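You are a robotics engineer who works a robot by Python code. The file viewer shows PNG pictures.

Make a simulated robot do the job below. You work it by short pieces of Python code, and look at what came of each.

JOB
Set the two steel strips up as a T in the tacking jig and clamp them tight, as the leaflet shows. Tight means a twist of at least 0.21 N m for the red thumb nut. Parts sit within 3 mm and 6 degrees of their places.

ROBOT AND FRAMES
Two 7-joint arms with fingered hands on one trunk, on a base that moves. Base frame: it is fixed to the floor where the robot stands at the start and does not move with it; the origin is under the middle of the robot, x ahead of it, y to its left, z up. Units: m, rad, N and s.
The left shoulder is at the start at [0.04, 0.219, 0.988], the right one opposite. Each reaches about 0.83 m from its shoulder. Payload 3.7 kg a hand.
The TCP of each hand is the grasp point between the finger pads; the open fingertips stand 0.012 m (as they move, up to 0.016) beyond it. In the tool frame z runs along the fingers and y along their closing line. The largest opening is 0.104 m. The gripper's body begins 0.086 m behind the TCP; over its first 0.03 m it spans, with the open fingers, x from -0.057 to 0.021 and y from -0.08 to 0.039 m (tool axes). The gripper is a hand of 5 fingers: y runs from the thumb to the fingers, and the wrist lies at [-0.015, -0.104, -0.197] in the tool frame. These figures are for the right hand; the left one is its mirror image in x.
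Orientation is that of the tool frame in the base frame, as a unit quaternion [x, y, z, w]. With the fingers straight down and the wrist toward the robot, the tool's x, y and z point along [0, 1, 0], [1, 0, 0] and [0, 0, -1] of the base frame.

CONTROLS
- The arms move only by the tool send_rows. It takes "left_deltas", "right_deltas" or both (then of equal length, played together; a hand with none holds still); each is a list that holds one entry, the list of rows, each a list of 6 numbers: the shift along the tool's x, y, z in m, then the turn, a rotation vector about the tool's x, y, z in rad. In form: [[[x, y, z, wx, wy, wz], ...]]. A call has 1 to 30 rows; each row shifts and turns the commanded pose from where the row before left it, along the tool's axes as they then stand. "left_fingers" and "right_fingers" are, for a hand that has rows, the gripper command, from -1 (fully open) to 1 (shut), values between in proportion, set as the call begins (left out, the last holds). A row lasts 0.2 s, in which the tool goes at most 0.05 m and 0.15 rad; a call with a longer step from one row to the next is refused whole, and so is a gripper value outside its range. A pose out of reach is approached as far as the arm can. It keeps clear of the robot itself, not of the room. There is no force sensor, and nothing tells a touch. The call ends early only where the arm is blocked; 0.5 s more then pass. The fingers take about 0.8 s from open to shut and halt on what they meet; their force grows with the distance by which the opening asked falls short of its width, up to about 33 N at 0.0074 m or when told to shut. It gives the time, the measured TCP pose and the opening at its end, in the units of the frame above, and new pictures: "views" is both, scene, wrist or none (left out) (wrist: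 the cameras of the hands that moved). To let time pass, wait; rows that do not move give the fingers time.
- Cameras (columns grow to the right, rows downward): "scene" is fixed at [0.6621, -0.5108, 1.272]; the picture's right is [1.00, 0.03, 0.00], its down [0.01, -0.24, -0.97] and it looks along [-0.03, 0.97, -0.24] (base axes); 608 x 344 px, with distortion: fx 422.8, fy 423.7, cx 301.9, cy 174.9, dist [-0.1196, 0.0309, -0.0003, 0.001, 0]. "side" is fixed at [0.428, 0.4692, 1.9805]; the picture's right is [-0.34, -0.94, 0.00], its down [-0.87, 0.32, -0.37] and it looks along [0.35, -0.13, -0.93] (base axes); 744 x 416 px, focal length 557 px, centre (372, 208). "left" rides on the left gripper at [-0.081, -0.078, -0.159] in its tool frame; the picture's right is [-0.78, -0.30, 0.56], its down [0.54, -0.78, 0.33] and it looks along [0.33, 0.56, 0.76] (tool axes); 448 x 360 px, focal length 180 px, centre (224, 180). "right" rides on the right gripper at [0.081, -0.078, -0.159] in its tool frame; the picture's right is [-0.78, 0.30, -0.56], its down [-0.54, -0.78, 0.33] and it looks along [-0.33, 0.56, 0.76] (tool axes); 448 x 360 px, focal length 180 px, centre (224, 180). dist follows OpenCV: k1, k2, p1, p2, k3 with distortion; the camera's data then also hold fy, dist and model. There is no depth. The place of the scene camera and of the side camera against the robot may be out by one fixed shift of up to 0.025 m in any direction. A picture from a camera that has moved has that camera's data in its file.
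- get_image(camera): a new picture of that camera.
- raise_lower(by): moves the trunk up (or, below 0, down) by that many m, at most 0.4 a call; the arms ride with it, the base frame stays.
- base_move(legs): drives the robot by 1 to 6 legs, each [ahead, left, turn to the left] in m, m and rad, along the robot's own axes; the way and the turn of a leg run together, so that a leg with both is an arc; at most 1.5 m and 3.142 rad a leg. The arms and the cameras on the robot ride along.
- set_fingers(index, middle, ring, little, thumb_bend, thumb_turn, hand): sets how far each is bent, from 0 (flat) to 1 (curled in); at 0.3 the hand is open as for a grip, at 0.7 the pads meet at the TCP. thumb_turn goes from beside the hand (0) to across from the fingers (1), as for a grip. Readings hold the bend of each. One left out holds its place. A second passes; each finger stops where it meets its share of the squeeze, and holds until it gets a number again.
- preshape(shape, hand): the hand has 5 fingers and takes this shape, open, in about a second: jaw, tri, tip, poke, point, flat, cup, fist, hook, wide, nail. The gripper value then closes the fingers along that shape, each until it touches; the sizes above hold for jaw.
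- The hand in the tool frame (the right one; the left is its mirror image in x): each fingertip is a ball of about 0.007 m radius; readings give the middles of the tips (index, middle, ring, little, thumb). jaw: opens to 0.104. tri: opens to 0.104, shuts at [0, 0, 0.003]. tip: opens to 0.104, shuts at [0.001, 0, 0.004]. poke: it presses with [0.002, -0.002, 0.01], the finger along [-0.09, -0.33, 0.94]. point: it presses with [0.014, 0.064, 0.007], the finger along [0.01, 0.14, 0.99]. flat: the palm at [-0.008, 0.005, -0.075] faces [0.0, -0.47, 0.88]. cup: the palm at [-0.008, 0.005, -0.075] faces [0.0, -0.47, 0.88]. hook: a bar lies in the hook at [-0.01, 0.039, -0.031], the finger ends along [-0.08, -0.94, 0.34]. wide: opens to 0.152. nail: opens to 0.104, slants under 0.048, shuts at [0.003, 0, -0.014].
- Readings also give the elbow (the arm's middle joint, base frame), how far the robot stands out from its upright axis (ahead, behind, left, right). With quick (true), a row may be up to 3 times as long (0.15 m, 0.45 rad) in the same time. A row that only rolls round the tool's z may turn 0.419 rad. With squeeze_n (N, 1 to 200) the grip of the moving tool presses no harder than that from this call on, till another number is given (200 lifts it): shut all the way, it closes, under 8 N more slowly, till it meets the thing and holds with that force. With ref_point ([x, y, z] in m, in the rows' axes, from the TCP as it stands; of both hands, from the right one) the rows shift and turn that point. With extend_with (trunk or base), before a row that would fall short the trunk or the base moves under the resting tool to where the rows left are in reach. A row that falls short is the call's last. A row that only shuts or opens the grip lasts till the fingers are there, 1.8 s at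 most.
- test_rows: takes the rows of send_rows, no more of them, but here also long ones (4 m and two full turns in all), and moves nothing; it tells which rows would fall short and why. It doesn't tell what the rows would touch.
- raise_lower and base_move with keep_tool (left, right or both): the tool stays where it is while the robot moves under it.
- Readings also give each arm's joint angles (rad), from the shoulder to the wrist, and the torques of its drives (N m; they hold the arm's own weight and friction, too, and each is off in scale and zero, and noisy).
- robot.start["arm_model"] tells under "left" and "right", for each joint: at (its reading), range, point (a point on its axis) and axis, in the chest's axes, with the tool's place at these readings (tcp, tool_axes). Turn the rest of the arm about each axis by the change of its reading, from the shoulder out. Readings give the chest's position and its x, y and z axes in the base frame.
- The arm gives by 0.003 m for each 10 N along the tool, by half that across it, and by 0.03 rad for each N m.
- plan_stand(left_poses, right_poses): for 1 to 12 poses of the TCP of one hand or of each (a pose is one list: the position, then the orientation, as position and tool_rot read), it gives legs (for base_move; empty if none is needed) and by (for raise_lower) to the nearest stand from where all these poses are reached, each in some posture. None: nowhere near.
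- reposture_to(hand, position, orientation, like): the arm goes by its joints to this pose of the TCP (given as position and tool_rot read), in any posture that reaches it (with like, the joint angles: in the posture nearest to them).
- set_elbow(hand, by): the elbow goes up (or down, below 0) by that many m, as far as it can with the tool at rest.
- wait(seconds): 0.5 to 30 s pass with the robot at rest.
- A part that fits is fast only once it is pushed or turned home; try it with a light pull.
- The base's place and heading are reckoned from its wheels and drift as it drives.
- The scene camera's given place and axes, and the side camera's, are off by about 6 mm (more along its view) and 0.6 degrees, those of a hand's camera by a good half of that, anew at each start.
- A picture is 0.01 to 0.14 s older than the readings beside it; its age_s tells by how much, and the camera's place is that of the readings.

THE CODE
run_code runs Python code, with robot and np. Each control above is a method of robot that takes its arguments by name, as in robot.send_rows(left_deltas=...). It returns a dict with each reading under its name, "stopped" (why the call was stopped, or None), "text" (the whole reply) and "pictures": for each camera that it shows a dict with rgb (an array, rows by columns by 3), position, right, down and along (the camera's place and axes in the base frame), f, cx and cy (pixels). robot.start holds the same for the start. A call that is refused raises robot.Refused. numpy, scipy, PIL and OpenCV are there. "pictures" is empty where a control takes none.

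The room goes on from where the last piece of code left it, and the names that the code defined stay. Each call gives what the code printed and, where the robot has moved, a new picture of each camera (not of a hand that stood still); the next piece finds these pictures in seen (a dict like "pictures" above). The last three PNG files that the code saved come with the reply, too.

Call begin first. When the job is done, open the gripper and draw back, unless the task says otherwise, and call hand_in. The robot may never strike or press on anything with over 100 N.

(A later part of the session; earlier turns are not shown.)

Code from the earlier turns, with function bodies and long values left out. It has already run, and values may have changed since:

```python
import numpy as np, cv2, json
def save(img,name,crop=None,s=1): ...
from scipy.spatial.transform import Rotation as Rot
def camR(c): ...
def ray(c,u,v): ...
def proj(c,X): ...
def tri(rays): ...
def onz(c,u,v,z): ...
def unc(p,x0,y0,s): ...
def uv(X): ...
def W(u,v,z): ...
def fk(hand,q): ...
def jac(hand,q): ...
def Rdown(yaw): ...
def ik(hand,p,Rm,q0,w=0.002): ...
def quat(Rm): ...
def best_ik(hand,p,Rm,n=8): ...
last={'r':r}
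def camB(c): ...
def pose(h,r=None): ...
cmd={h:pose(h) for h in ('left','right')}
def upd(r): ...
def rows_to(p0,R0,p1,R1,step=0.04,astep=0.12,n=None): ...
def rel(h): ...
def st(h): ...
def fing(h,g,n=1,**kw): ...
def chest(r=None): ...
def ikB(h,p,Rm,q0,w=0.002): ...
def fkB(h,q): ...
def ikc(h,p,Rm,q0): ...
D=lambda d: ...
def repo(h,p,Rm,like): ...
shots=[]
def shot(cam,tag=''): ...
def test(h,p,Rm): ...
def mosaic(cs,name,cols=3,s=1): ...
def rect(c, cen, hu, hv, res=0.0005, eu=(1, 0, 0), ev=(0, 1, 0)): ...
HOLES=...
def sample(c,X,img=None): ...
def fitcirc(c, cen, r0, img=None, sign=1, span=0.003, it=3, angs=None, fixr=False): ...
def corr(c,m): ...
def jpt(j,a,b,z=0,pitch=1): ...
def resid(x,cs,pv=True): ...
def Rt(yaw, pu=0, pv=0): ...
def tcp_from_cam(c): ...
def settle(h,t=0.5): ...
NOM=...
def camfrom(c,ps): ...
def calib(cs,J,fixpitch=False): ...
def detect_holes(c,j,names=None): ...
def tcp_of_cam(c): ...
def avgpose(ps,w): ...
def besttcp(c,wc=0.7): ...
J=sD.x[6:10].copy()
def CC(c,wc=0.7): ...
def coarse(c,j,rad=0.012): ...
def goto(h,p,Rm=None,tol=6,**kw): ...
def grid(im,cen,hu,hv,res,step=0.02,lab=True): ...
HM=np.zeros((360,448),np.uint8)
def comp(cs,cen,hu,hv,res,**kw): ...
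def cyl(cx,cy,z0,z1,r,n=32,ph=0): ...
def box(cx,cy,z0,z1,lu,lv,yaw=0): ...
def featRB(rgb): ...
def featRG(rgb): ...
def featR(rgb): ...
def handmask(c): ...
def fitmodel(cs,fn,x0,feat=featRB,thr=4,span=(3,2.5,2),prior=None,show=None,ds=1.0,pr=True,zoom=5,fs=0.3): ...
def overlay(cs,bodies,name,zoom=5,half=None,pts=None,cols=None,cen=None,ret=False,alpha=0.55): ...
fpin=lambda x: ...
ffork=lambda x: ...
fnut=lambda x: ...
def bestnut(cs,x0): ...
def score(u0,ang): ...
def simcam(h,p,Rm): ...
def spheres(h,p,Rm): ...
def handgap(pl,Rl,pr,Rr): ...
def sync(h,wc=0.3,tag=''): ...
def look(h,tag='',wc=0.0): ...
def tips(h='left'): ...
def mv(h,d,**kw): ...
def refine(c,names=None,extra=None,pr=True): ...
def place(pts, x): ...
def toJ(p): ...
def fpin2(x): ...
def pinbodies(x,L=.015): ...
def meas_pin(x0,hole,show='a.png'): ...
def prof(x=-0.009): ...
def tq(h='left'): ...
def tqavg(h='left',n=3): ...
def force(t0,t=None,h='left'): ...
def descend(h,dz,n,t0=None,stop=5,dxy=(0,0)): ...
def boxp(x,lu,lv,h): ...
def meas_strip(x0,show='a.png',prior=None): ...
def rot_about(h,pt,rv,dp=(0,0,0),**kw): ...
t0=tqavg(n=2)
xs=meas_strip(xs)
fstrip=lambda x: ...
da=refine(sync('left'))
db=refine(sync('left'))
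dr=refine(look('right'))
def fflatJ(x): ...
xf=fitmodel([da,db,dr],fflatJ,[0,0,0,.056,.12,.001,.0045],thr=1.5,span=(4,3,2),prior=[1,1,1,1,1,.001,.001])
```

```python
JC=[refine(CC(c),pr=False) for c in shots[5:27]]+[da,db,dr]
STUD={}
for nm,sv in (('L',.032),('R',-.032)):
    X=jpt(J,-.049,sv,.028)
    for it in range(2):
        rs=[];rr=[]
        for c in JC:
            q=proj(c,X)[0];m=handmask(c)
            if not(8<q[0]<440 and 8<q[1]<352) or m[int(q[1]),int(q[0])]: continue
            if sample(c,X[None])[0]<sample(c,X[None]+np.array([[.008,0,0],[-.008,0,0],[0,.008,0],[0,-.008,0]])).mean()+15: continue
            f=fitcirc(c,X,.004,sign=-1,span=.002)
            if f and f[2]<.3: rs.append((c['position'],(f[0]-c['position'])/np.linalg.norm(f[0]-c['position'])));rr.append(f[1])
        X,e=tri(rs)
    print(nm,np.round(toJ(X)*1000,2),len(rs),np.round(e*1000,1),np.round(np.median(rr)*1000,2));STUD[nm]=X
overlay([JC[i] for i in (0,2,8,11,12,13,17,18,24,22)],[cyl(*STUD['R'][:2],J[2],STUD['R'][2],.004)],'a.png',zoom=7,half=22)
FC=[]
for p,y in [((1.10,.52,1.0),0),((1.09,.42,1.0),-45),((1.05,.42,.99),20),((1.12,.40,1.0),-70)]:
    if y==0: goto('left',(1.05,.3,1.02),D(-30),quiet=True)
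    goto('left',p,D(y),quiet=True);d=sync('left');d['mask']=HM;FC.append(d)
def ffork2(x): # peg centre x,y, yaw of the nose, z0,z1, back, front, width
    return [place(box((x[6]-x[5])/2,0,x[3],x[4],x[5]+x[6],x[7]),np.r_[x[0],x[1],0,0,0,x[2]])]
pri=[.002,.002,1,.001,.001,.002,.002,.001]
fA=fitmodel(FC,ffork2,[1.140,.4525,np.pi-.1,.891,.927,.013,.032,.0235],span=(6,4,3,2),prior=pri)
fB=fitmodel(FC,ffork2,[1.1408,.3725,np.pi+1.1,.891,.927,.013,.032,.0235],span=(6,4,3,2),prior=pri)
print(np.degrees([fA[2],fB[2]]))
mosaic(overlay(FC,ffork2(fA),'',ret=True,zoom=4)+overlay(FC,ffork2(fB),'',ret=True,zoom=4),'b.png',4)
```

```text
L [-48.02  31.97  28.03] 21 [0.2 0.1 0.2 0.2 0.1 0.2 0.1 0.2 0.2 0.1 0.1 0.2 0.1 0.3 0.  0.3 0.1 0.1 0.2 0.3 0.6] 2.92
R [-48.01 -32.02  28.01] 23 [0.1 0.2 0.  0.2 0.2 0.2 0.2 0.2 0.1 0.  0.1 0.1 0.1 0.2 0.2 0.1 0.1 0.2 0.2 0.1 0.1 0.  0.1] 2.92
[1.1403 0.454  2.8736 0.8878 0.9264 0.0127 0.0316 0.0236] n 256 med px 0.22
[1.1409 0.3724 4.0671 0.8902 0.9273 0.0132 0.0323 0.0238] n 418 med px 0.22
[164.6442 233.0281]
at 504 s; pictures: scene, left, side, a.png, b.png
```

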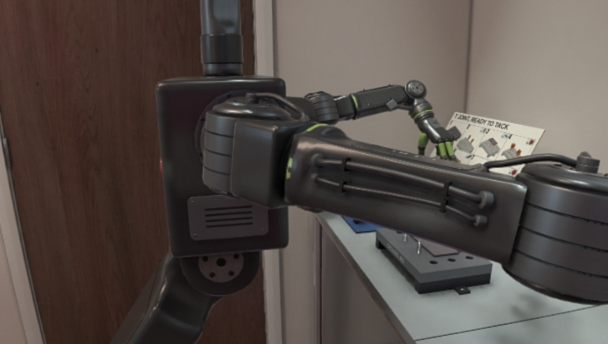

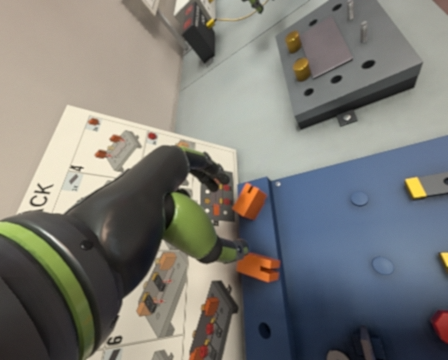

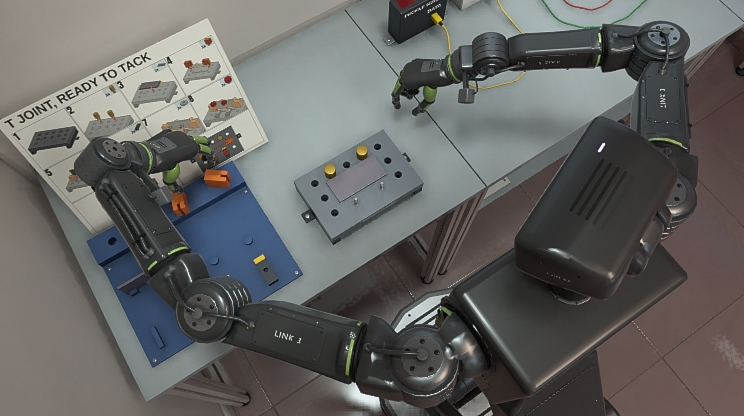

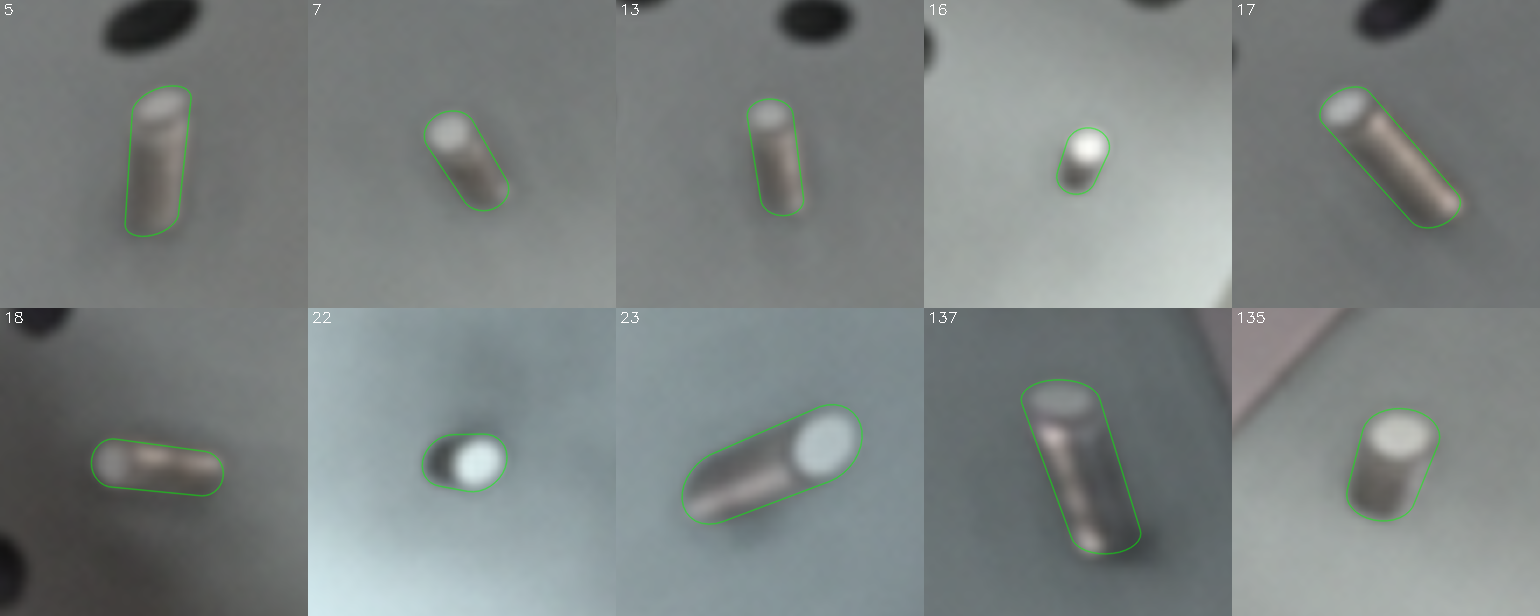

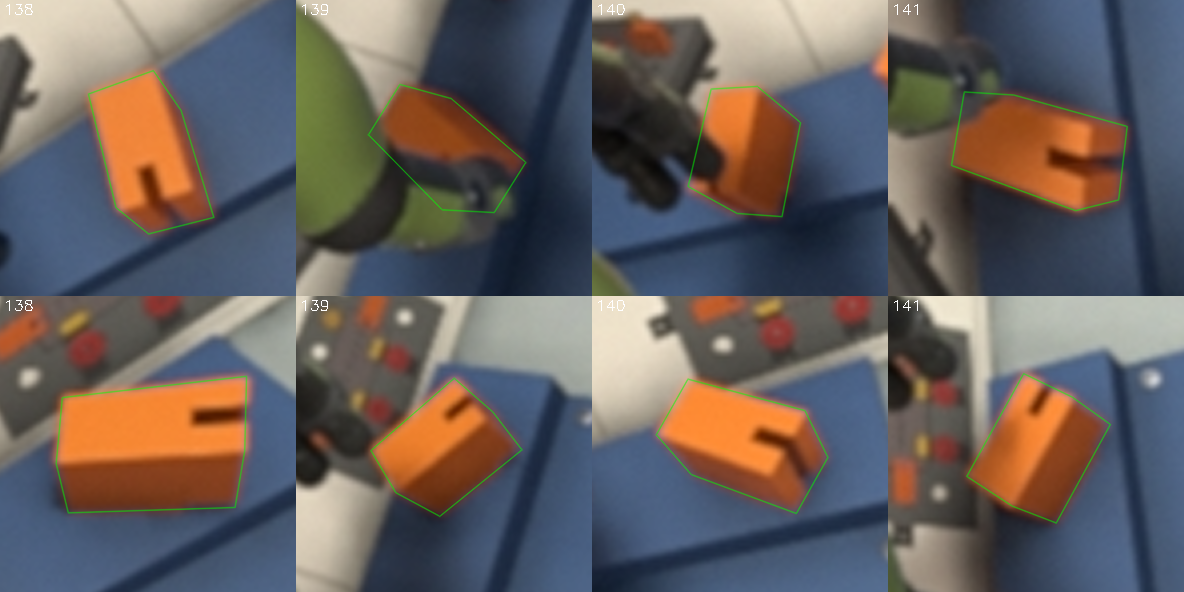

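```python
def grasp_at(p,Rm,g_open,sq,pre=0.045,model=None,x0=None,prior=None):
    p=np.array(p)
    goto('left',p+[0,0,pre],Rm,quiet=True,left_fingers=g_open);sync('left')
    goto('left',p+[0,0,pre*.4],Rm,step=.01,quiet=True);sync('left')
    goto('left',p,Rm,step=.005,quiet=True);d0=sync('left');print('grasp err',np.round((d0['best'][0]-p)*1000,1))
    fing('left',1,squeeze_n=sq);settle('left');st('left');tips()
    return d0,look('left')
nose=np.array([np.cos(fB[2]),np.sin(fB[2]),0]);gp=np.r_[fB[:2],.9205]+nose*.006
Rg=D(np.degrees(fB[2])-270)
goto('left',(1.11,.39,1.0),Rg,quiet=True,left_fingers=0.15)
d0,d1=grasp_at(gp,Rg,0.15,14)
overlay([d0,d1],ffork2(fB),'a.png',zoom=5,half=50)
```

```text
grasp err [-0.3 -0.2  0.3]
left p [1.1359 0.3676 0.9203] err mm [-1.1  0.2 -0.5] deg [ 0.04 -0.02  0.05] w 0.0191 elb [0.77 0.5  1.12] q [ 1.21  0.89 -1.18  1.18  1.61 -0.99 -0.49]
 tips i,m,t [[-9.0, 14.9, 3.3], [9.1, 15.6, 2.9], [0.2, -18.0, 2.6]] w 0.0191 bend [0.63, 0.64, 1.0, 1.0, 0.62, 1.0]
at 512 s; pictures: scene, left, side, a.png
```

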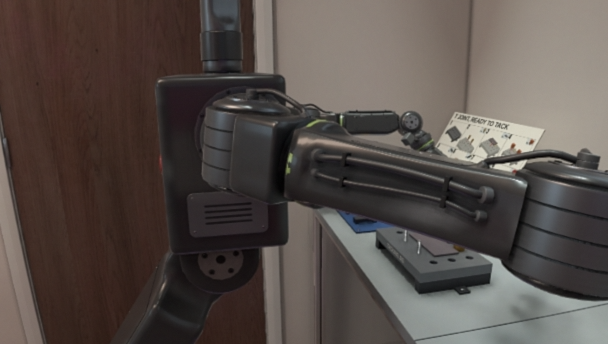

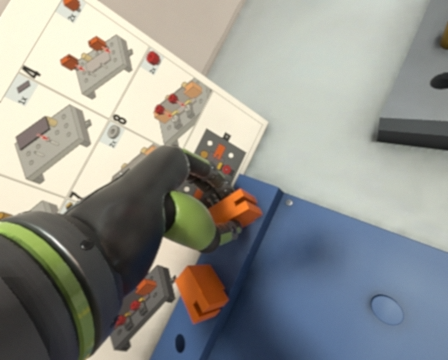

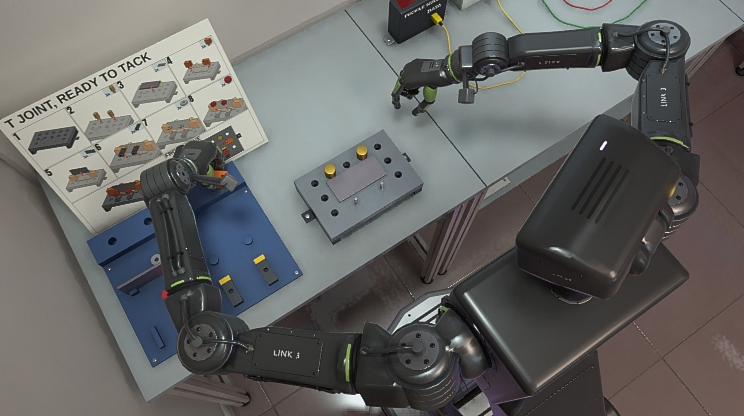

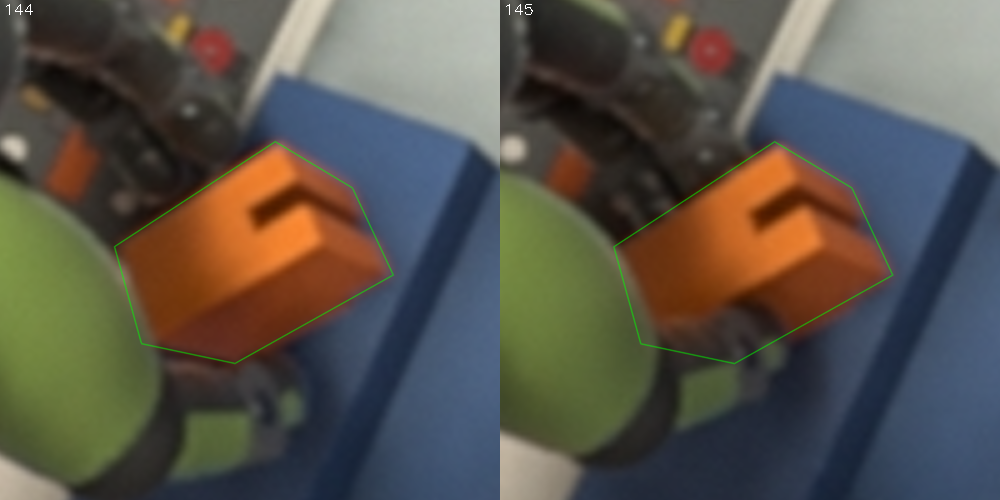

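```python
mv('left',(0,0,0.012),step=0.004,quiet=True)
mv('left',(0,0,0.045),step=0.008,quiet=True);tips()
goto('left',(1.08,.33,1.0),D(-20),quiet=True)
goto('left',jpt(J,0,.074,.095),D(.35),step=0.03,quiet=True)
goto('left',jpt(J,0,.074,.062),D(.35),step=0.01)
d=sync('left')
FK=dict(back=.013,front=.0322,w=.0236,h=.040,cut=.019,ch=.005)
def forkpts(peg=False):
    k=FK;b=[box((k['cut']-k['back'])/2,0,0,k['h'],k['cut']+k['back'],k['w']),box((k['front']-k['back'])/2,0,k['ch'],k['h'],k['front']+k['back'],k['w'])]
    if peg: b.append(cyl(0,0,-.016,0,.0073))
    return b
def placeF(pts,x): # x: peg root, tilt about u, v, yaw
    return (Rot.from_rotvec([x[3],x[4],0])*Rot.from_rotvec([0,0,x[5]])).apply(pts)+x[:3]
ffk=lambda x:[placeF(b,x) for b in forkpts()[::-1]]
ffk1=lambda x:[placeF(np.vstack(forkpts()),x)]
def colmask(c,fn):
    m=fn(c['rgb'].astype(int)).astype(np.uint8);return cv2.dilate(m,np.ones((3,3),np.uint8))
def meas_fork(x0,hole,yaw0,show='a.png',pr=False):
    settle('left');dl=refine(look('left'),pr=pr);dr=refine(look('right'),pr=pr)
    x=fitmodel([dl,dr],ffk1,x0,thr=6,prior=[1,1,1,.1,.1,.1],span=(4,3,2,1.5),pr=False)
    tip=placeF(np.array([0,0,-.016]),x)
    print('root',np.round((toJ(x[:3])-[*HOLES[hole],0])*1000,1),'tip',np.round((toJ(tip)-[*HOLES[hole],0])*1000,1),'tilt',np.round(np.degrees(x[3:5]),1),'yaw',round(np.degrees(x[5]-J[3])-yaw0,2),'tcp z',round(dl['best'][0][2],4))
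    overlay([dl,dr],[placeF(b,x) for b in forkpts(True)]+[cyl(*jpt(J,*HOLES[hole])[:2],J[2],J[2],.0075)],show,zoom=7,half=45,alpha=.4)
    return x,jpt(J,*HOLES[hole])-tip
p=d['best'][0]
xk,err=meas_fork(np.r_[p+[-.001,.006,-.0335],0,0,-np.pi/2+J[3]],'m1',-90,pr=True)
```

```text
tips i,m,t [[-8.7, 16.3, 4.1], [9.1, 15.6, 2.9], [0.2, -18.0, 2.6]] w 0.019 bend [0.63, 0.64, 1.0, 1.0, 0.62, 1.0]
left p [0.9771 0.189  0.9679] err mm [ 0.3 -1.4  1.4] deg [-0.3   0.2   0.17] w 0.0182 elb [0.79 0.48 1.13] q [ 1.28  0.84 -1.34  2.22  0.8  -1.54  1.32]
 refine left ['b3', 'b5', 'm5', 'f1', 'f5'] [ 0.1  0.   0.3 -0.  -0.1 -0.6] res 0.06
 refine right ['b3', 'b5', 'm1', 'm5', 'f1', 'f5'] [-0.1 -0.8 -0.  -1.1  0.1  1.2] res 0.08
root [ 0.8 -2.9 28.9] tip [ 0.4 -3.9 13. ] tilt [-3.6  1.3] yaw -1.14 tcp z 0.968
at 520 s; pictures: scene, left, side, a.png
```

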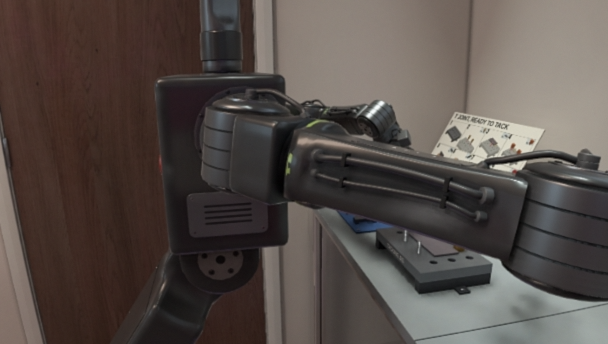

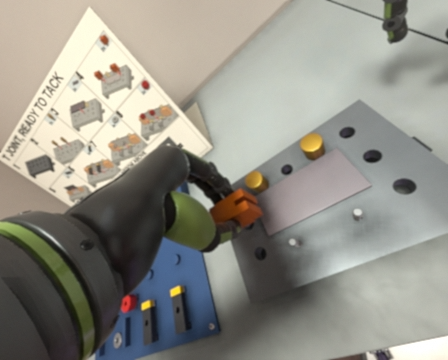

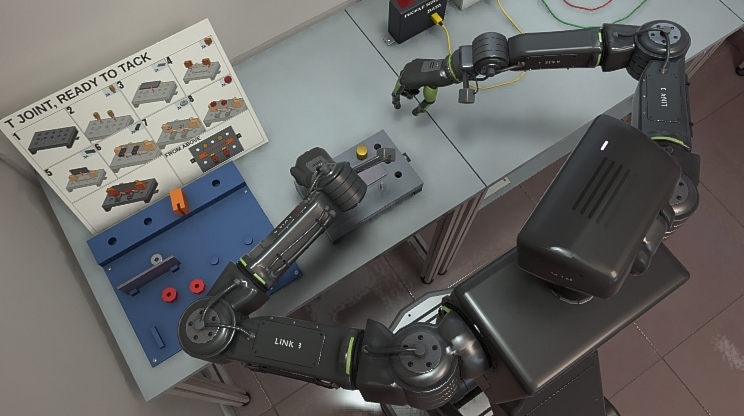

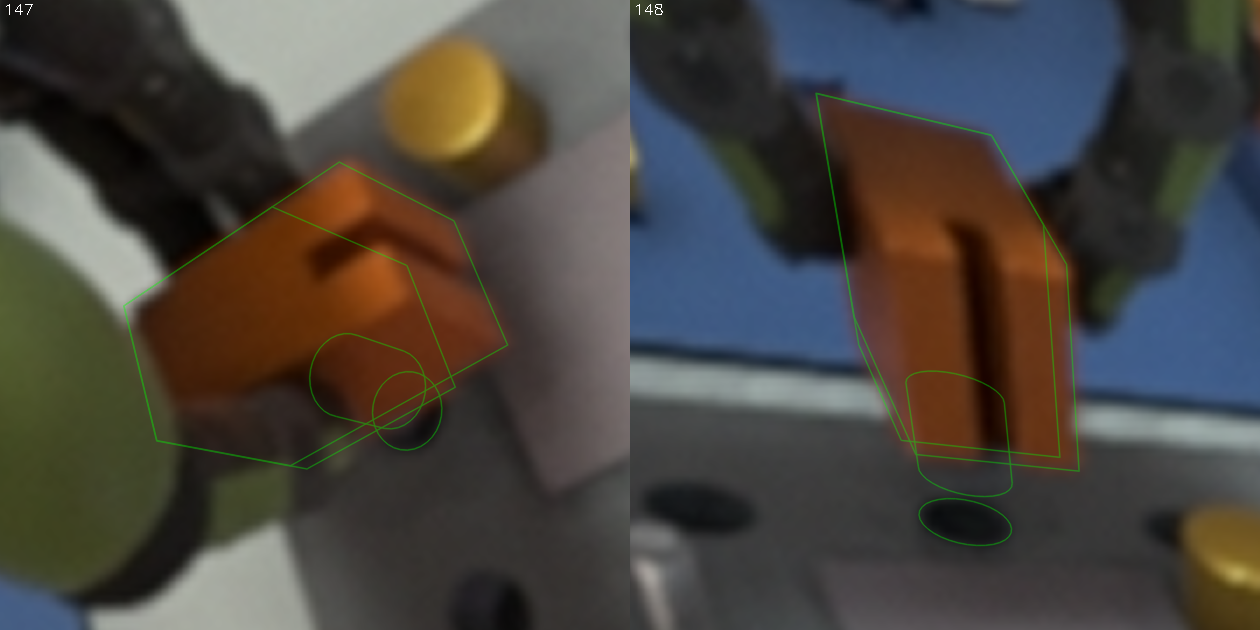

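```python
FLIP=np.array([[0,1,0],[1,0,0],[0,0,-1.]])   # tool axes -> upright hand frame (equals bench axes at yaw 0)
def inhand(c,ps):
    p,Rm=ps;A=FLIP@Rm.T;d=dict(c)
    d['position']=A@(c['position']-p)
    for k in('right','down','along'): d[k]=A@c[k]
    return d
def tcp_refined(dl):
    # left TCP pose implied by a refined left picture
    c0=simcam('left',np.zeros(3),np.eye(3));Rm=camR(dl).T@camR(c0);return dl['position']-Rm@c0['position'],Rm
def pair(pr=False):
    settle('left');dl=refine(look('left'),pr=pr);dr=refine(look('right'),pr=pr);ps=tcp_refined(dl)
    return dl,dr,ps
IH=[]
dl,dr,ps=pair();IH+=[inhand(dl,ps),inhand(dr,ps)]
mv('left',(0,0,.025),quiet=True)
for p,y in ((jpt(J,.03,0,.085),-70),(jpt(J,.03,0,.085),-110)):
    goto('left',p,D(y),quiet=True);dl,dr,ps=pair(True);IH+=[inhand(dr,ps)]
xh=fitmodel(IH,ffk1,[0,.006,-.0335,0,0,-np.pi/2],thr=6,prior=[1,1,1,.1,.1,.1],span=(4,3,2,1.5))
print(np.degrees(xh[3:]))
overlay(IH,[placeF(b,xh) for b in forkpts(True)],'a.png',zoom=7,half=45,alpha=.4,cols=2)
```

```text
refine left ['b1', 'b5', 'm1', 'm5', 'f1', 'f5'] [-0.4 -0.5 -0.3  2.7 -0.2  0.9] res 0.04
 refine right ['b5', 'm1', 'm5', 'f1', 'f5'] [ 0.  -0.9  0.5 -0.5  0.4  0.5] res 0.05
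 refine left ['b1', 'm1', 'm5', 'f1', 'f5'] [-0.  -0.1  0.4 -0.6  0.6  0.2] res 0.04
 refine right ['b5', 'm1', 'm5', 'f1', 'f5'] [-0.1 -0.8  0.5 -0.2  0.4  0.6] res 0.03
[-0.001   0.0055 -0.0338 -0.0146  0.0235 -1.5926] n 430 med px 0.31
[ -0.8362   1.3488 -91.2466]
at 528 s; pictures: scene, left, side, a.png
```

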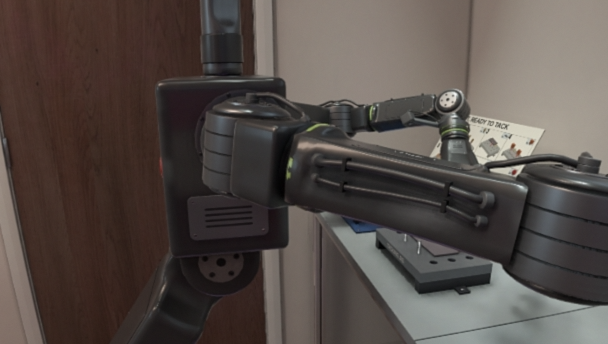

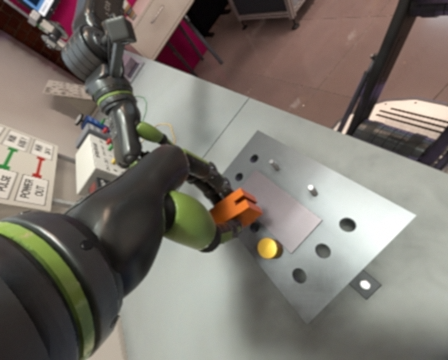

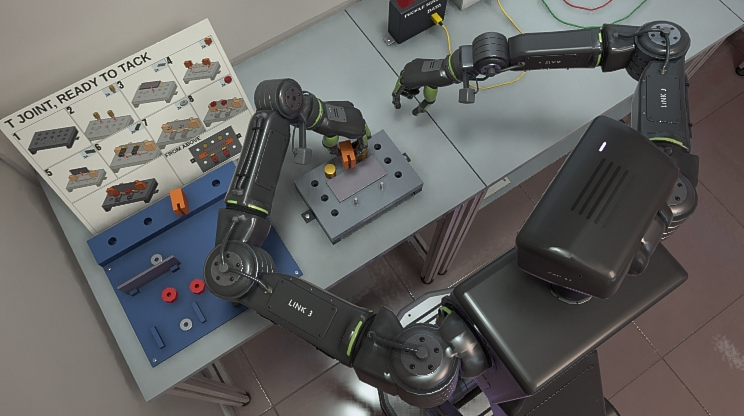

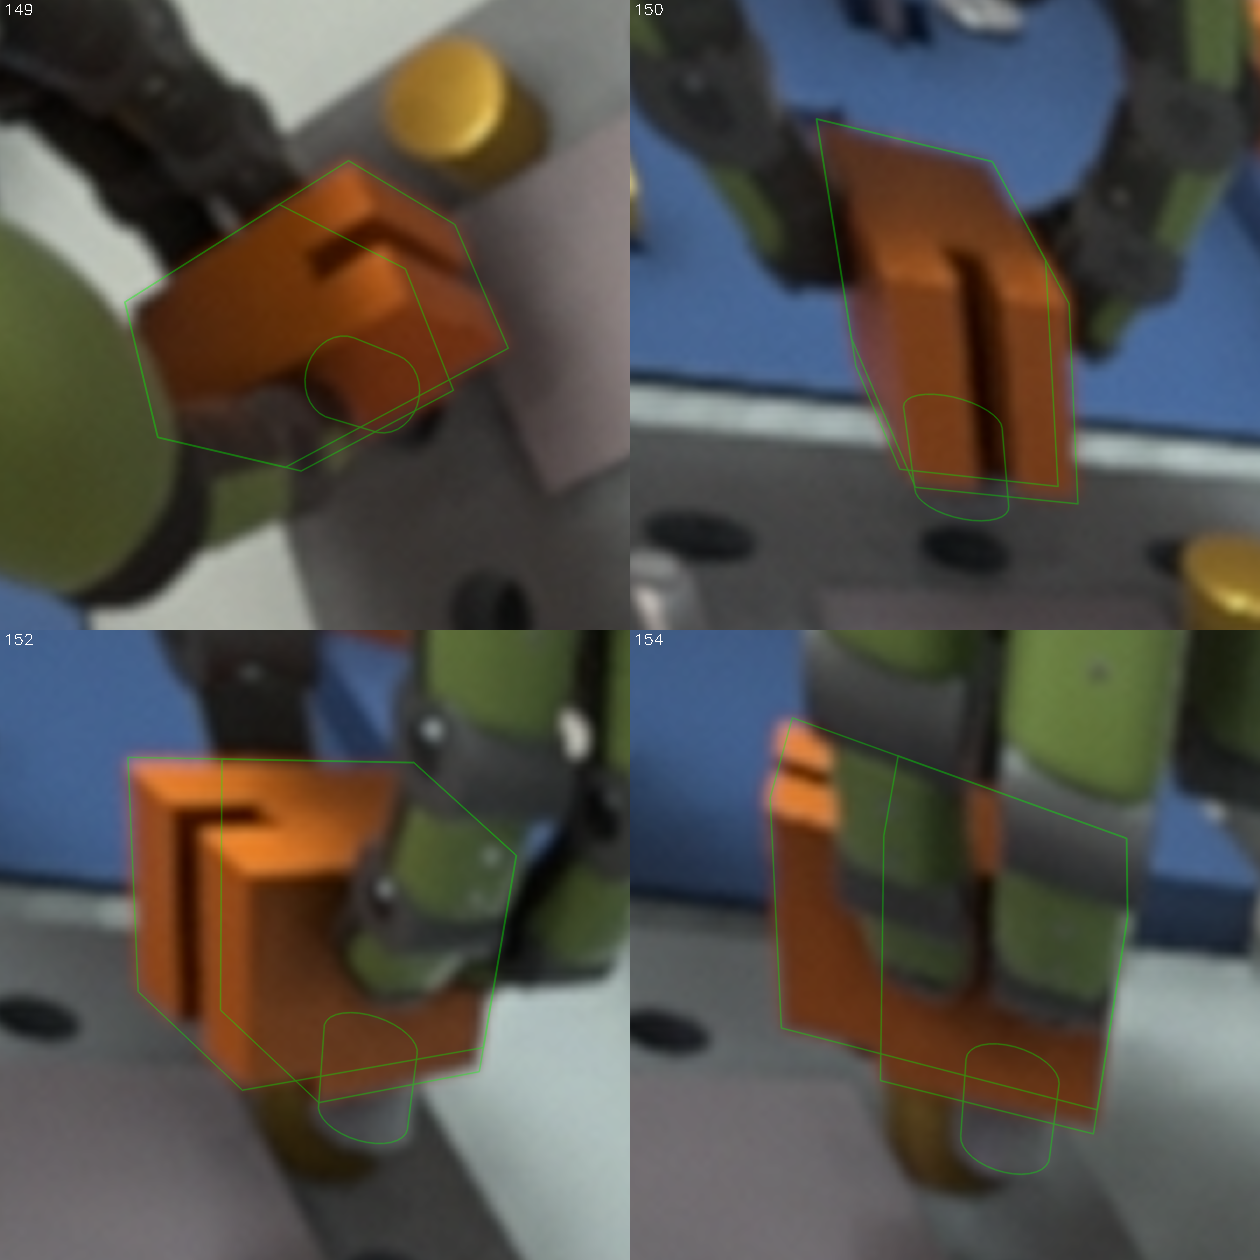

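```python
def Rof(x): return (Rot.from_rotvec([x[3],x[4],0])*Rot.from_rotvec([0,0,x[5]])).as_matrix()
def xof(p,Rm):
    z=Rm[:,2];ax=np.cross([0,0,1],z);n=np.linalg.norm(ax);rv=ax/(n+1e-12)*np.arcsin(n)
    Rz=Rot.from_rotvec(rv).as_matrix().T@Rm;return np.r_[p,rv[:2],np.arctan2(Rz[1,0],Rz[0,0])]
def part_from_tcp(ps,xh):
    A=ps[1]@FLIP;return xof(ps[0]+A@xh[:3],A@Rof(xh))
def tcp_for(pw,yaw,xh):
    A=Rot.from_rotvec([0,0,yaw]).as_matrix()@Rof(xh).T;return np.array(pw)-A@xh[:3],A@FLIP
def wrap(a): return (a+180)%360-180
def meas_fork(xh,hole,yaw0,show='a.png',free=False):
    dl,dr,ps=pair();x0=part_from_tcp(ps,xh)
    x=fitmodel([dl,dr],ffk1,x0,thr=6,prior=[1,1,1,.002,.02,.02] if not free else [1,1,1,.02,.02,.05],span=(3,2,1.5),pr=False)
    for nm,y in (('by hand',x0),('by fit ',x)):
        tip=placeF(np.array([0,0,-.016]),y)
        print(nm,'root',np.round((toJ(y[:3])-[*HOLES[hole],0])*1000,1),'tip',np.round((toJ(tip)-[*HOLES[hole],0])*1000,1),'tilt',np.round(np.degrees(y[3:5]),1),'yaw',round(wrap(np.degrees(y[5]-J[3])-yaw0),2))
    overlay([dl,dr],[placeF(b,x) for b in forkpts(True)]+[cyl(*jpt(J,*HOLES[hole])[:2],J[2],J[2],.0075)],show,zoom=6,half=42,alpha=.4)
    tip=(placeF(np.array([0,0,-.016]),x)+placeF(np.array([0,0,-.016]),x0))/2
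    return x,jpt(J,*HOLES[hole])-tip,ps
FK['cut']=.013
xh[1]+=.0003
pw,Rw=tcp_for(jpt(J,0,.08,.05),-np.pi/2+J[3],xh)
goto('left',pw+[0,0,.005],Rw,quiet=True)
goto('left',pw-[0,0,.02],Rw,step=.008)
xk,err,ps=meas_fork(xh,'m1',-90,'b.png')
mv('left',err+[0,0,.004],step=.003)
xk,err,ps=meas_fork(xh,'m1',-90)
```

```text
left p [0.9776 0.1924 0.9682] err mm [ 0.5  2.3 -0.1] deg [ 0.21 -0.01 -0.18] w 0.018 elb [0.79 0.48 1.13] q [ 1.32  0.84 -1.38  2.24  0.78 -1.56  1.35]
by hand root [ 0.8  2.7 29.9] tip [ 0.8  2.7 13.9] tilt [ 0.2 -0. ] yaw -0.33
by fit  root [ 0.7  2.3 29.2] tip [ 0.8  2.1 13.2] tilt [-0.9 -0.2] yaw 0.41
left p [0.9769 0.1896 0.9585] err mm [ 0.6  1.9 -0.2] deg [ 0.21 -0.01 -0.34] w 0.018 elb [0.79 0.48 1.13] q [ 1.3   0.83 -1.39  2.24  0.75 -1.55  1.36]
by hand root [ 0.6 -0.5 19.2] tip [ 0.6 -0.4  3.2] tilt [0.3 0. ] yaw -0.35
by fit  root [ 0.7 -0.4 18.3] tip [ 0.7 -0.4  2.3] tilt [-0.2 -0. ] yaw 0.43
at 535 s; pictures: scene, left, side, b.png, a.png
```

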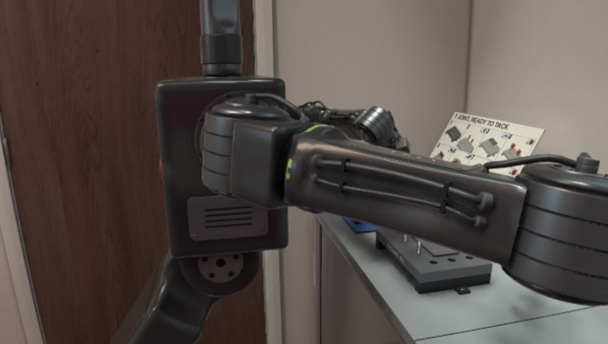

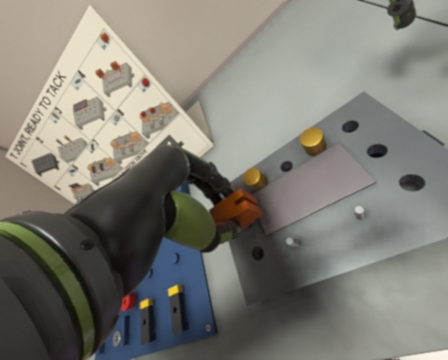

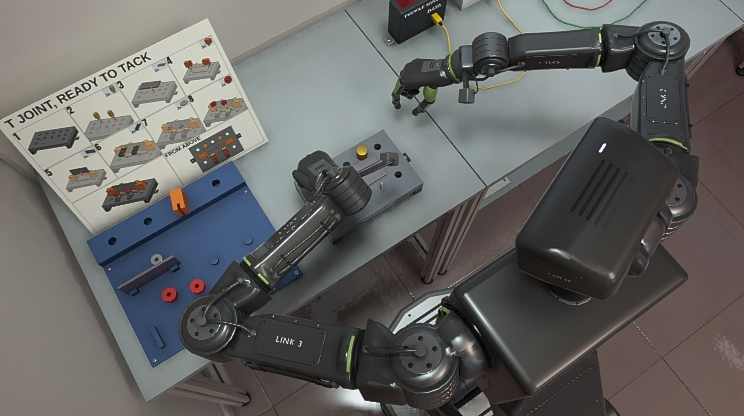

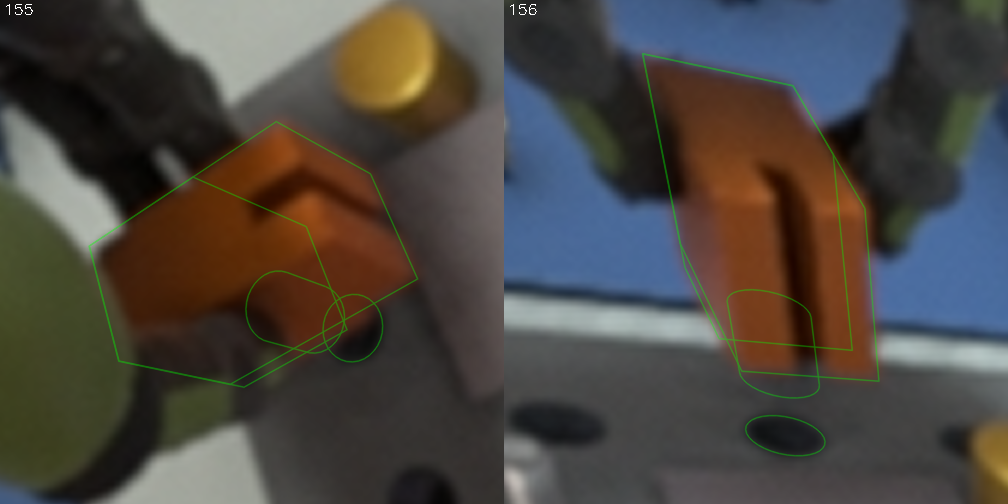

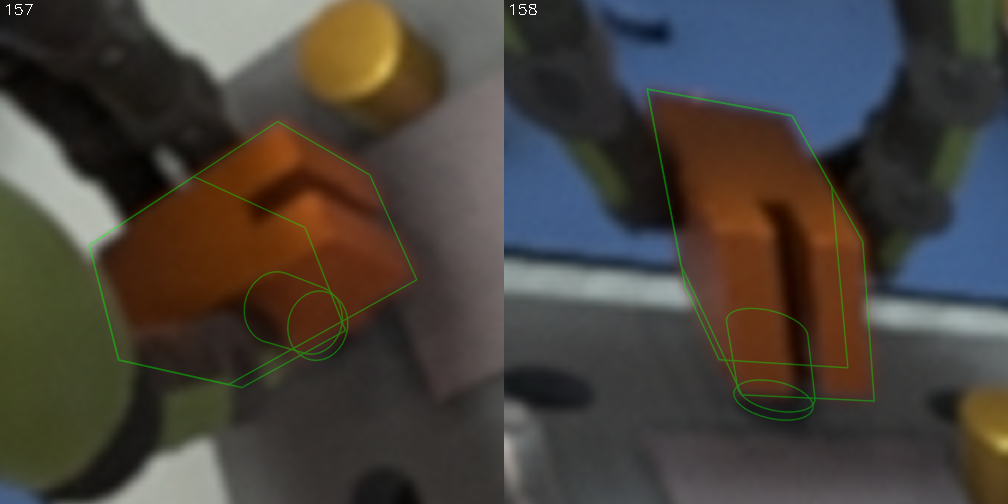

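```python
t0=tqavg(n=2)
mv('left',(-.0004,.0002,-.001),quiet=True)
hit=descend('left',.002,5,t0,stop=4)
xk,err,ps=meas_fork(xh,'m1',-90)
```

```text
cmd z 0.9557 meas z 0.9553 err [-0.8  1.7 -0.4] F [-0.9  0.3  1. ]
  cmd z 0.9537 meas z 0.9542 err [-0.6  2.5  0.5] F [0.5 0.1 0.7]
  cmd z 0.9517 meas z 0.9511 err [ 0.5  1.3 -0.6] F [-0.2  0.2  1.2]
  cmd z 0.9497 meas z 0.9497 err [ 0.5  2.7 -0. ] F [0.  0.2 0.5]
  cmd z 0.9477 meas z 0.9470 err [ 0.2  2.5 -0.7] F [-0.2  0.1  0.3]
by hand root [0.1 0.  8.9] tip [ 0.1  0.1 -7.1] tilt [ 0.2 -0.1] yaw -0.34
by fit  root [0.3 0.8 7.8] tip [ 0.4  0.8 -8.2] tilt [ 0.1 -0.1] yaw -1.11
at 540 s; pictures: scene, left, side, a.png
```

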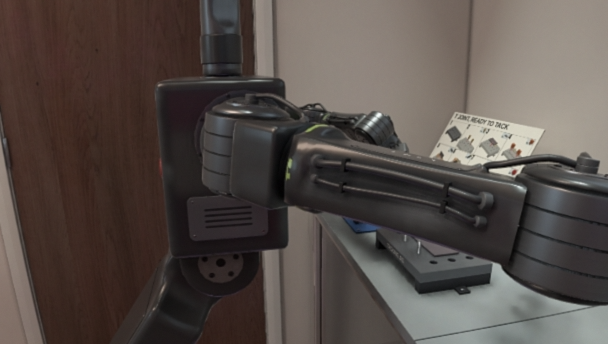

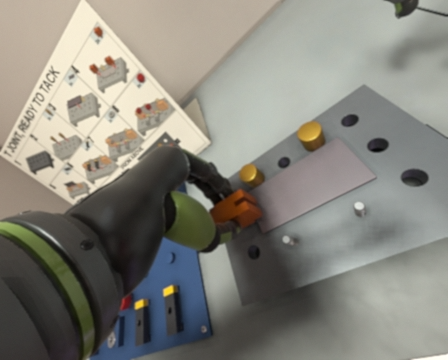

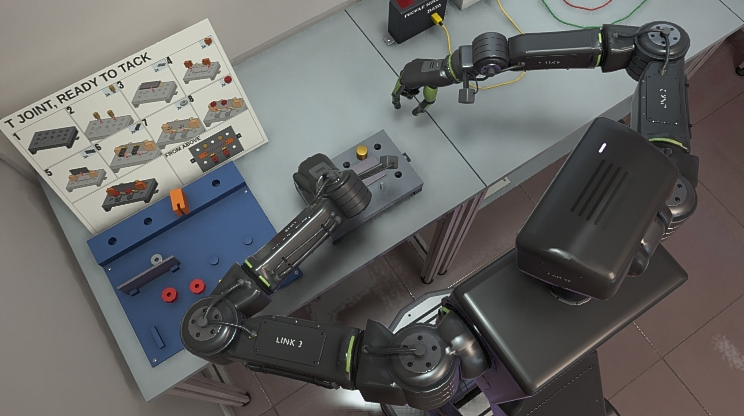

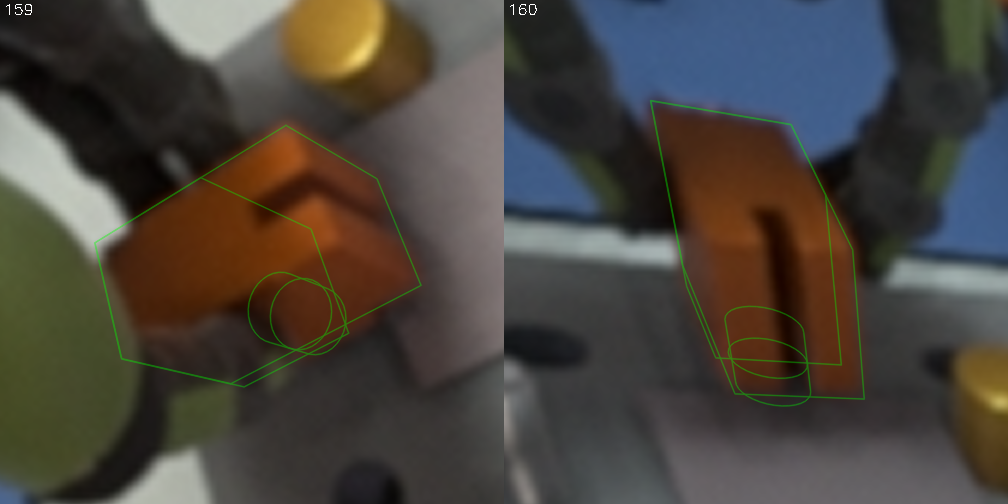

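```python
hit=descend('left',.002,7,t0,stop=5)
xk,err,ps=meas_fork(xh,'m1',-90,'b.png')
if hit and toJ(xk[:3])[2]<.0015:
    fing('left',0.35,n=3);fing('left',0.2,n=2)
    mv('left',(0,0,.035),step=.006,quiet=True)
    goto('left',jpt(J,.02,.14,.10),D(-10),quiet=True)
    dl,dr,ps=pair(True);dl['mask']=HM
    x=fitmodel([dl,dr],ffk1,xk,thr=6,prior=[.001,.001,.001,.01,.01,1],span=(3,2,1.5),show='a.png',zoom=5)
    print(toJ(x[:3])*1000,np.degrees(x[3:]-[0,0,J[3]]))
```

```text
cmd z 0.9457 meas z 0.9458 err [-2.   2.5  0.1] F [-0.   1.   1.6]
  cmd z 0.9437 meas z 0.9435 err [ 0.1  1.8 -0.2] F [0.1 0.5 0.3]
  cmd z 0.9417 meas z 0.9419 err [-0.   2.6  0.2] F [ 0.6  0.9 -0.1]
  cmd z 0.9397 meas z 0.9380 err [-0.7  2.8 -1.7] F [-0.2  0.7  0.3]
  cmd z 0.9377 meas z 0.9390 err [1.1 2.9 1.3] F [0.8 0.6 2.2]
  cmd z 0.9357 meas z 0.9386 err [1.4 2.7 2.9] F [0.7 1.8 5.2]
by hand root [ 0.6  0.5 -0.2] tip [  0.7   0.6 -16.2] tilt [ 0.3 -0.2] yaw -0.28
by fit  root [ 0.6  1.3 -1. ] tip [  0.6   1.4 -17. ] tilt [0.1 0. ] yaw 0.73
 refine left ['b1', 'b3', 'b5', 'm5', 'f1'] [-0.6 -0.3  0.3  2.8 -0.1  1.2] res 0.05
 refine right ['b3', 'b5', 'm5', 'f1', 'f5'] [ 0.5 -0.6 -0.3 -0.8  0.4  1.5] res 0.09
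[ 0.9772  0.1954  0.9052 -0.0417 -0.0269 -1.556 ] n 237 med px 0.22
[ 0.4814 78.9379  0.6727] [ -2.3919  -1.5438 -89.4995]
at 550 s; pictures: scene, left, side, b.png, a.png
```

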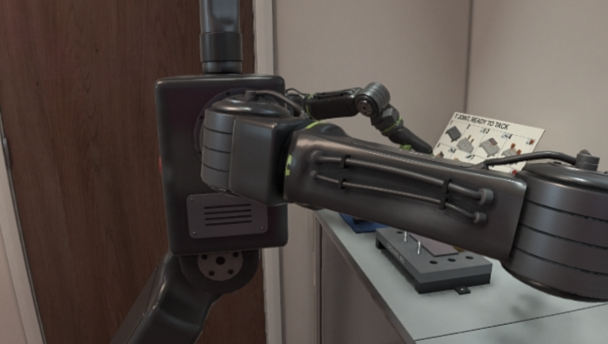

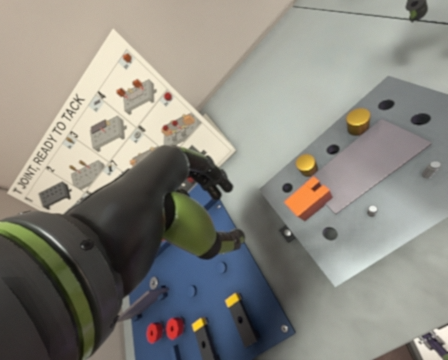

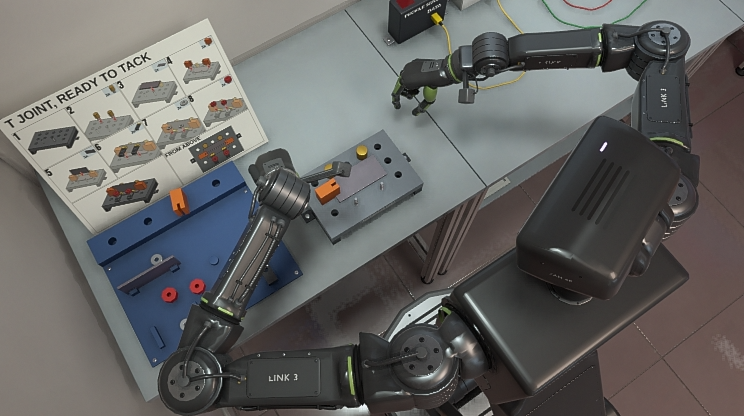

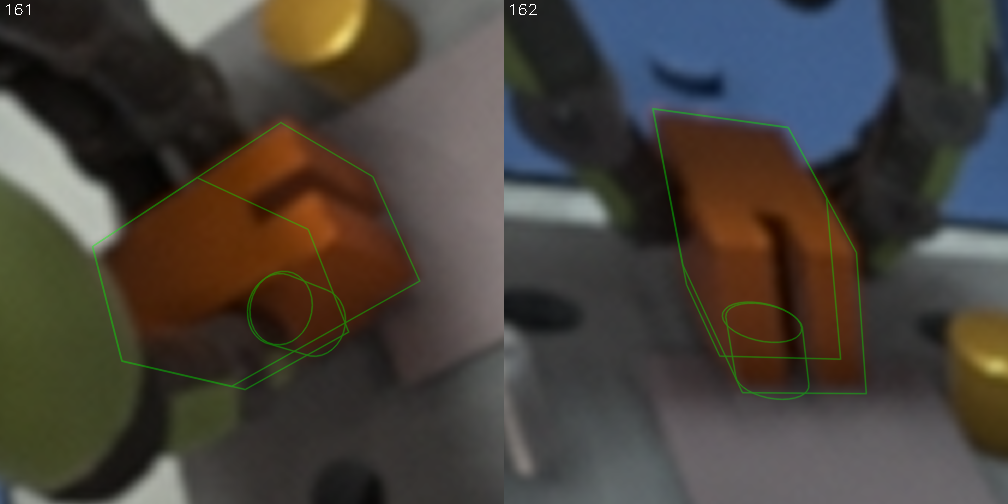

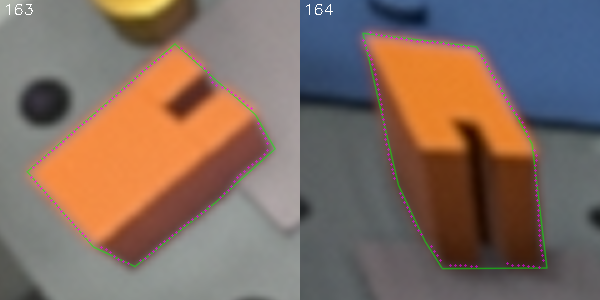

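```python
OBS2=(np.array([1.055,-0.145,0.95]),Rt(36,16,0))
print('gap',handgap(jpt(J,0,-.074,.034),D(0),*OBS2),handgap(jpt(J,0,-.074,.09),D(0),*OBS2));test('right',*OBS2)
goto('right',*OBS2,step=.02,tol=8);sync('right')
FC=[]
for p,y in [((1.10,.52,1.0),-20),((1.08,.52,.99),15),((1.08,.50,.99),50)]:
    goto('left',p,D(y),quiet=True);d=sync('left');d['mask']=HM;FC.append(d)
fA=fitmodel(FC,ffork2,np.r_[fA[:3],.891,.927,.013,.0322,.0236],span=(4,3,2),prior=[.002,.002,1,.001,.001,.0003,.0003,.001],show='b.png',zoom=4)
print(np.degrees(fA[2]))
nose=np.array([np.cos(fA[2]),np.sin(fA[2]),0]);gp=np.r_[fA[:2],.9205]+nose*.006
Rg=D(np.degrees(fA[2])-90)
test('left',gp,Rg)
```

```text
gap 0.07912458008909268 0.08590510588237724
right hand would fall short: row 3 (row 3: joint 7 at its end (1 is at the shoulder); short by 0.015 m and 0.0 rad; another posture of the arm reaches the last pose; with extend_with the robot looks for a place from which the rows are in reach)
right fingertips at the last pose, as now bent (base frame): [[1.07, 0.123, 0.95], [1.065, 0.087, 0.994], [1.076, 0.073, 0.997], [1.084, 0.064, 1.001], [1.044, 0.094, 0.945]]
right p [ 1.0506 -0.13    0.9522] err mm [-4.4 15.   2.2] deg [-0.24 -0.11  0.49] w 0.022 elb [ 0.75 -0.44  1.16] q [ 1.4   1.03 -1.56  1.78 -1.57  0.63 -3.  ]
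right p [ 1.0506 -0.13    0.9522] err mm [-4.4 15.   2.2] deg [-0.24 -0.11  0.49] w 0.022 elb [ 0.75 -0.44  1.16] q [ 1.4   1.03 -1.56  1.78 -1.57  0.63 -3.  ]
Traceback (most recent call last):
  File "code69", line 4, in <module>
    goto('right',*OBS2,step=.02,tol=8);sync('right')
    ~~~~^^^^^^^^^^^^^^^^^^^^^^^^^^^^^^
  File "code22", line 7, in goto
    st(h);raise RuntimeError('off target')
          ^^^^^^^^^^^^^^^^^^^^^^^^^^^^^^^^
RuntimeError: off target
at 552 s; pictures: scene, right, side
```

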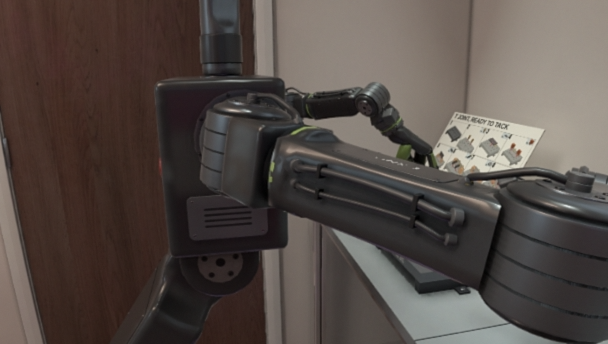

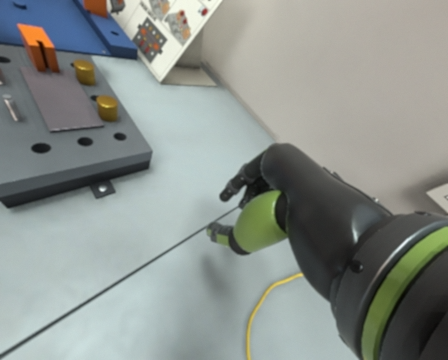

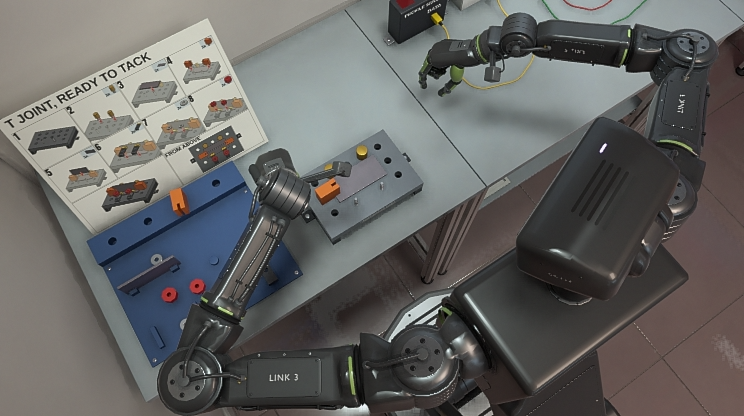

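```python
cmd['right']=pose('right')
goto('right',(1.03,-0.10,1.04),Rt(25,20,-10),step=.02,tol=25)
cmd['right']=pose('right')
q=np.array(last['r']['right_joint angles']);ql=q.copy();ql[4]+=np.pi;ql[5]*=-1;ql[6]+=np.pi
for sx in np.linspace(0,1,7):
    p,Rm,pts=fkB('right',q+(ql-q)*sx);print(np.round(p,2),np.round(p+Rm@NOM['right'][0],2))
r=repo('right',*cmd['right'],ql)
```

```text
right p [ 1.0302 -0.101   1.0402] err mm [ 0.2 -1.   0.2] deg [ 0.04 -0.11 -0.23] w 0.022 elb [ 0.73 -0.45  1.18] q [ 1.48  1.11 -1.46  2.1  -2.06  0.72 -2.28]
[ 1.03 -0.1   1.04] [ 0.9  -0.11  1.18]
[ 0.98 -0.03  1.1 ] [ 0.94 -0.14  1.25]
[ 1.   -0.01  1.19] [ 1.   -0.2   1.24]
[ 1.05 -0.05  1.22] [ 1.01 -0.23  1.15]
[ 1.1  -0.1   1.18] [ 0.95 -0.2   1.09]
[ 1.09 -0.11  1.1 ] [ 0.9  -0.14  1.12]
[ 1.03 -0.1   1.04] [ 0.9  -0.11  1.18]
right p [ 1.0304 -0.1012  1.0403] err mm [ 0.2 -0.3  0.1] deg [0.23 0.1  0.04] w 0.022 elb [ 0.73 -0.45  1.18] q [ 1.52  1.11 -1.49  2.1   1.1  -0.71  0.86]
at 558 s; pictures: scene, right, side
```

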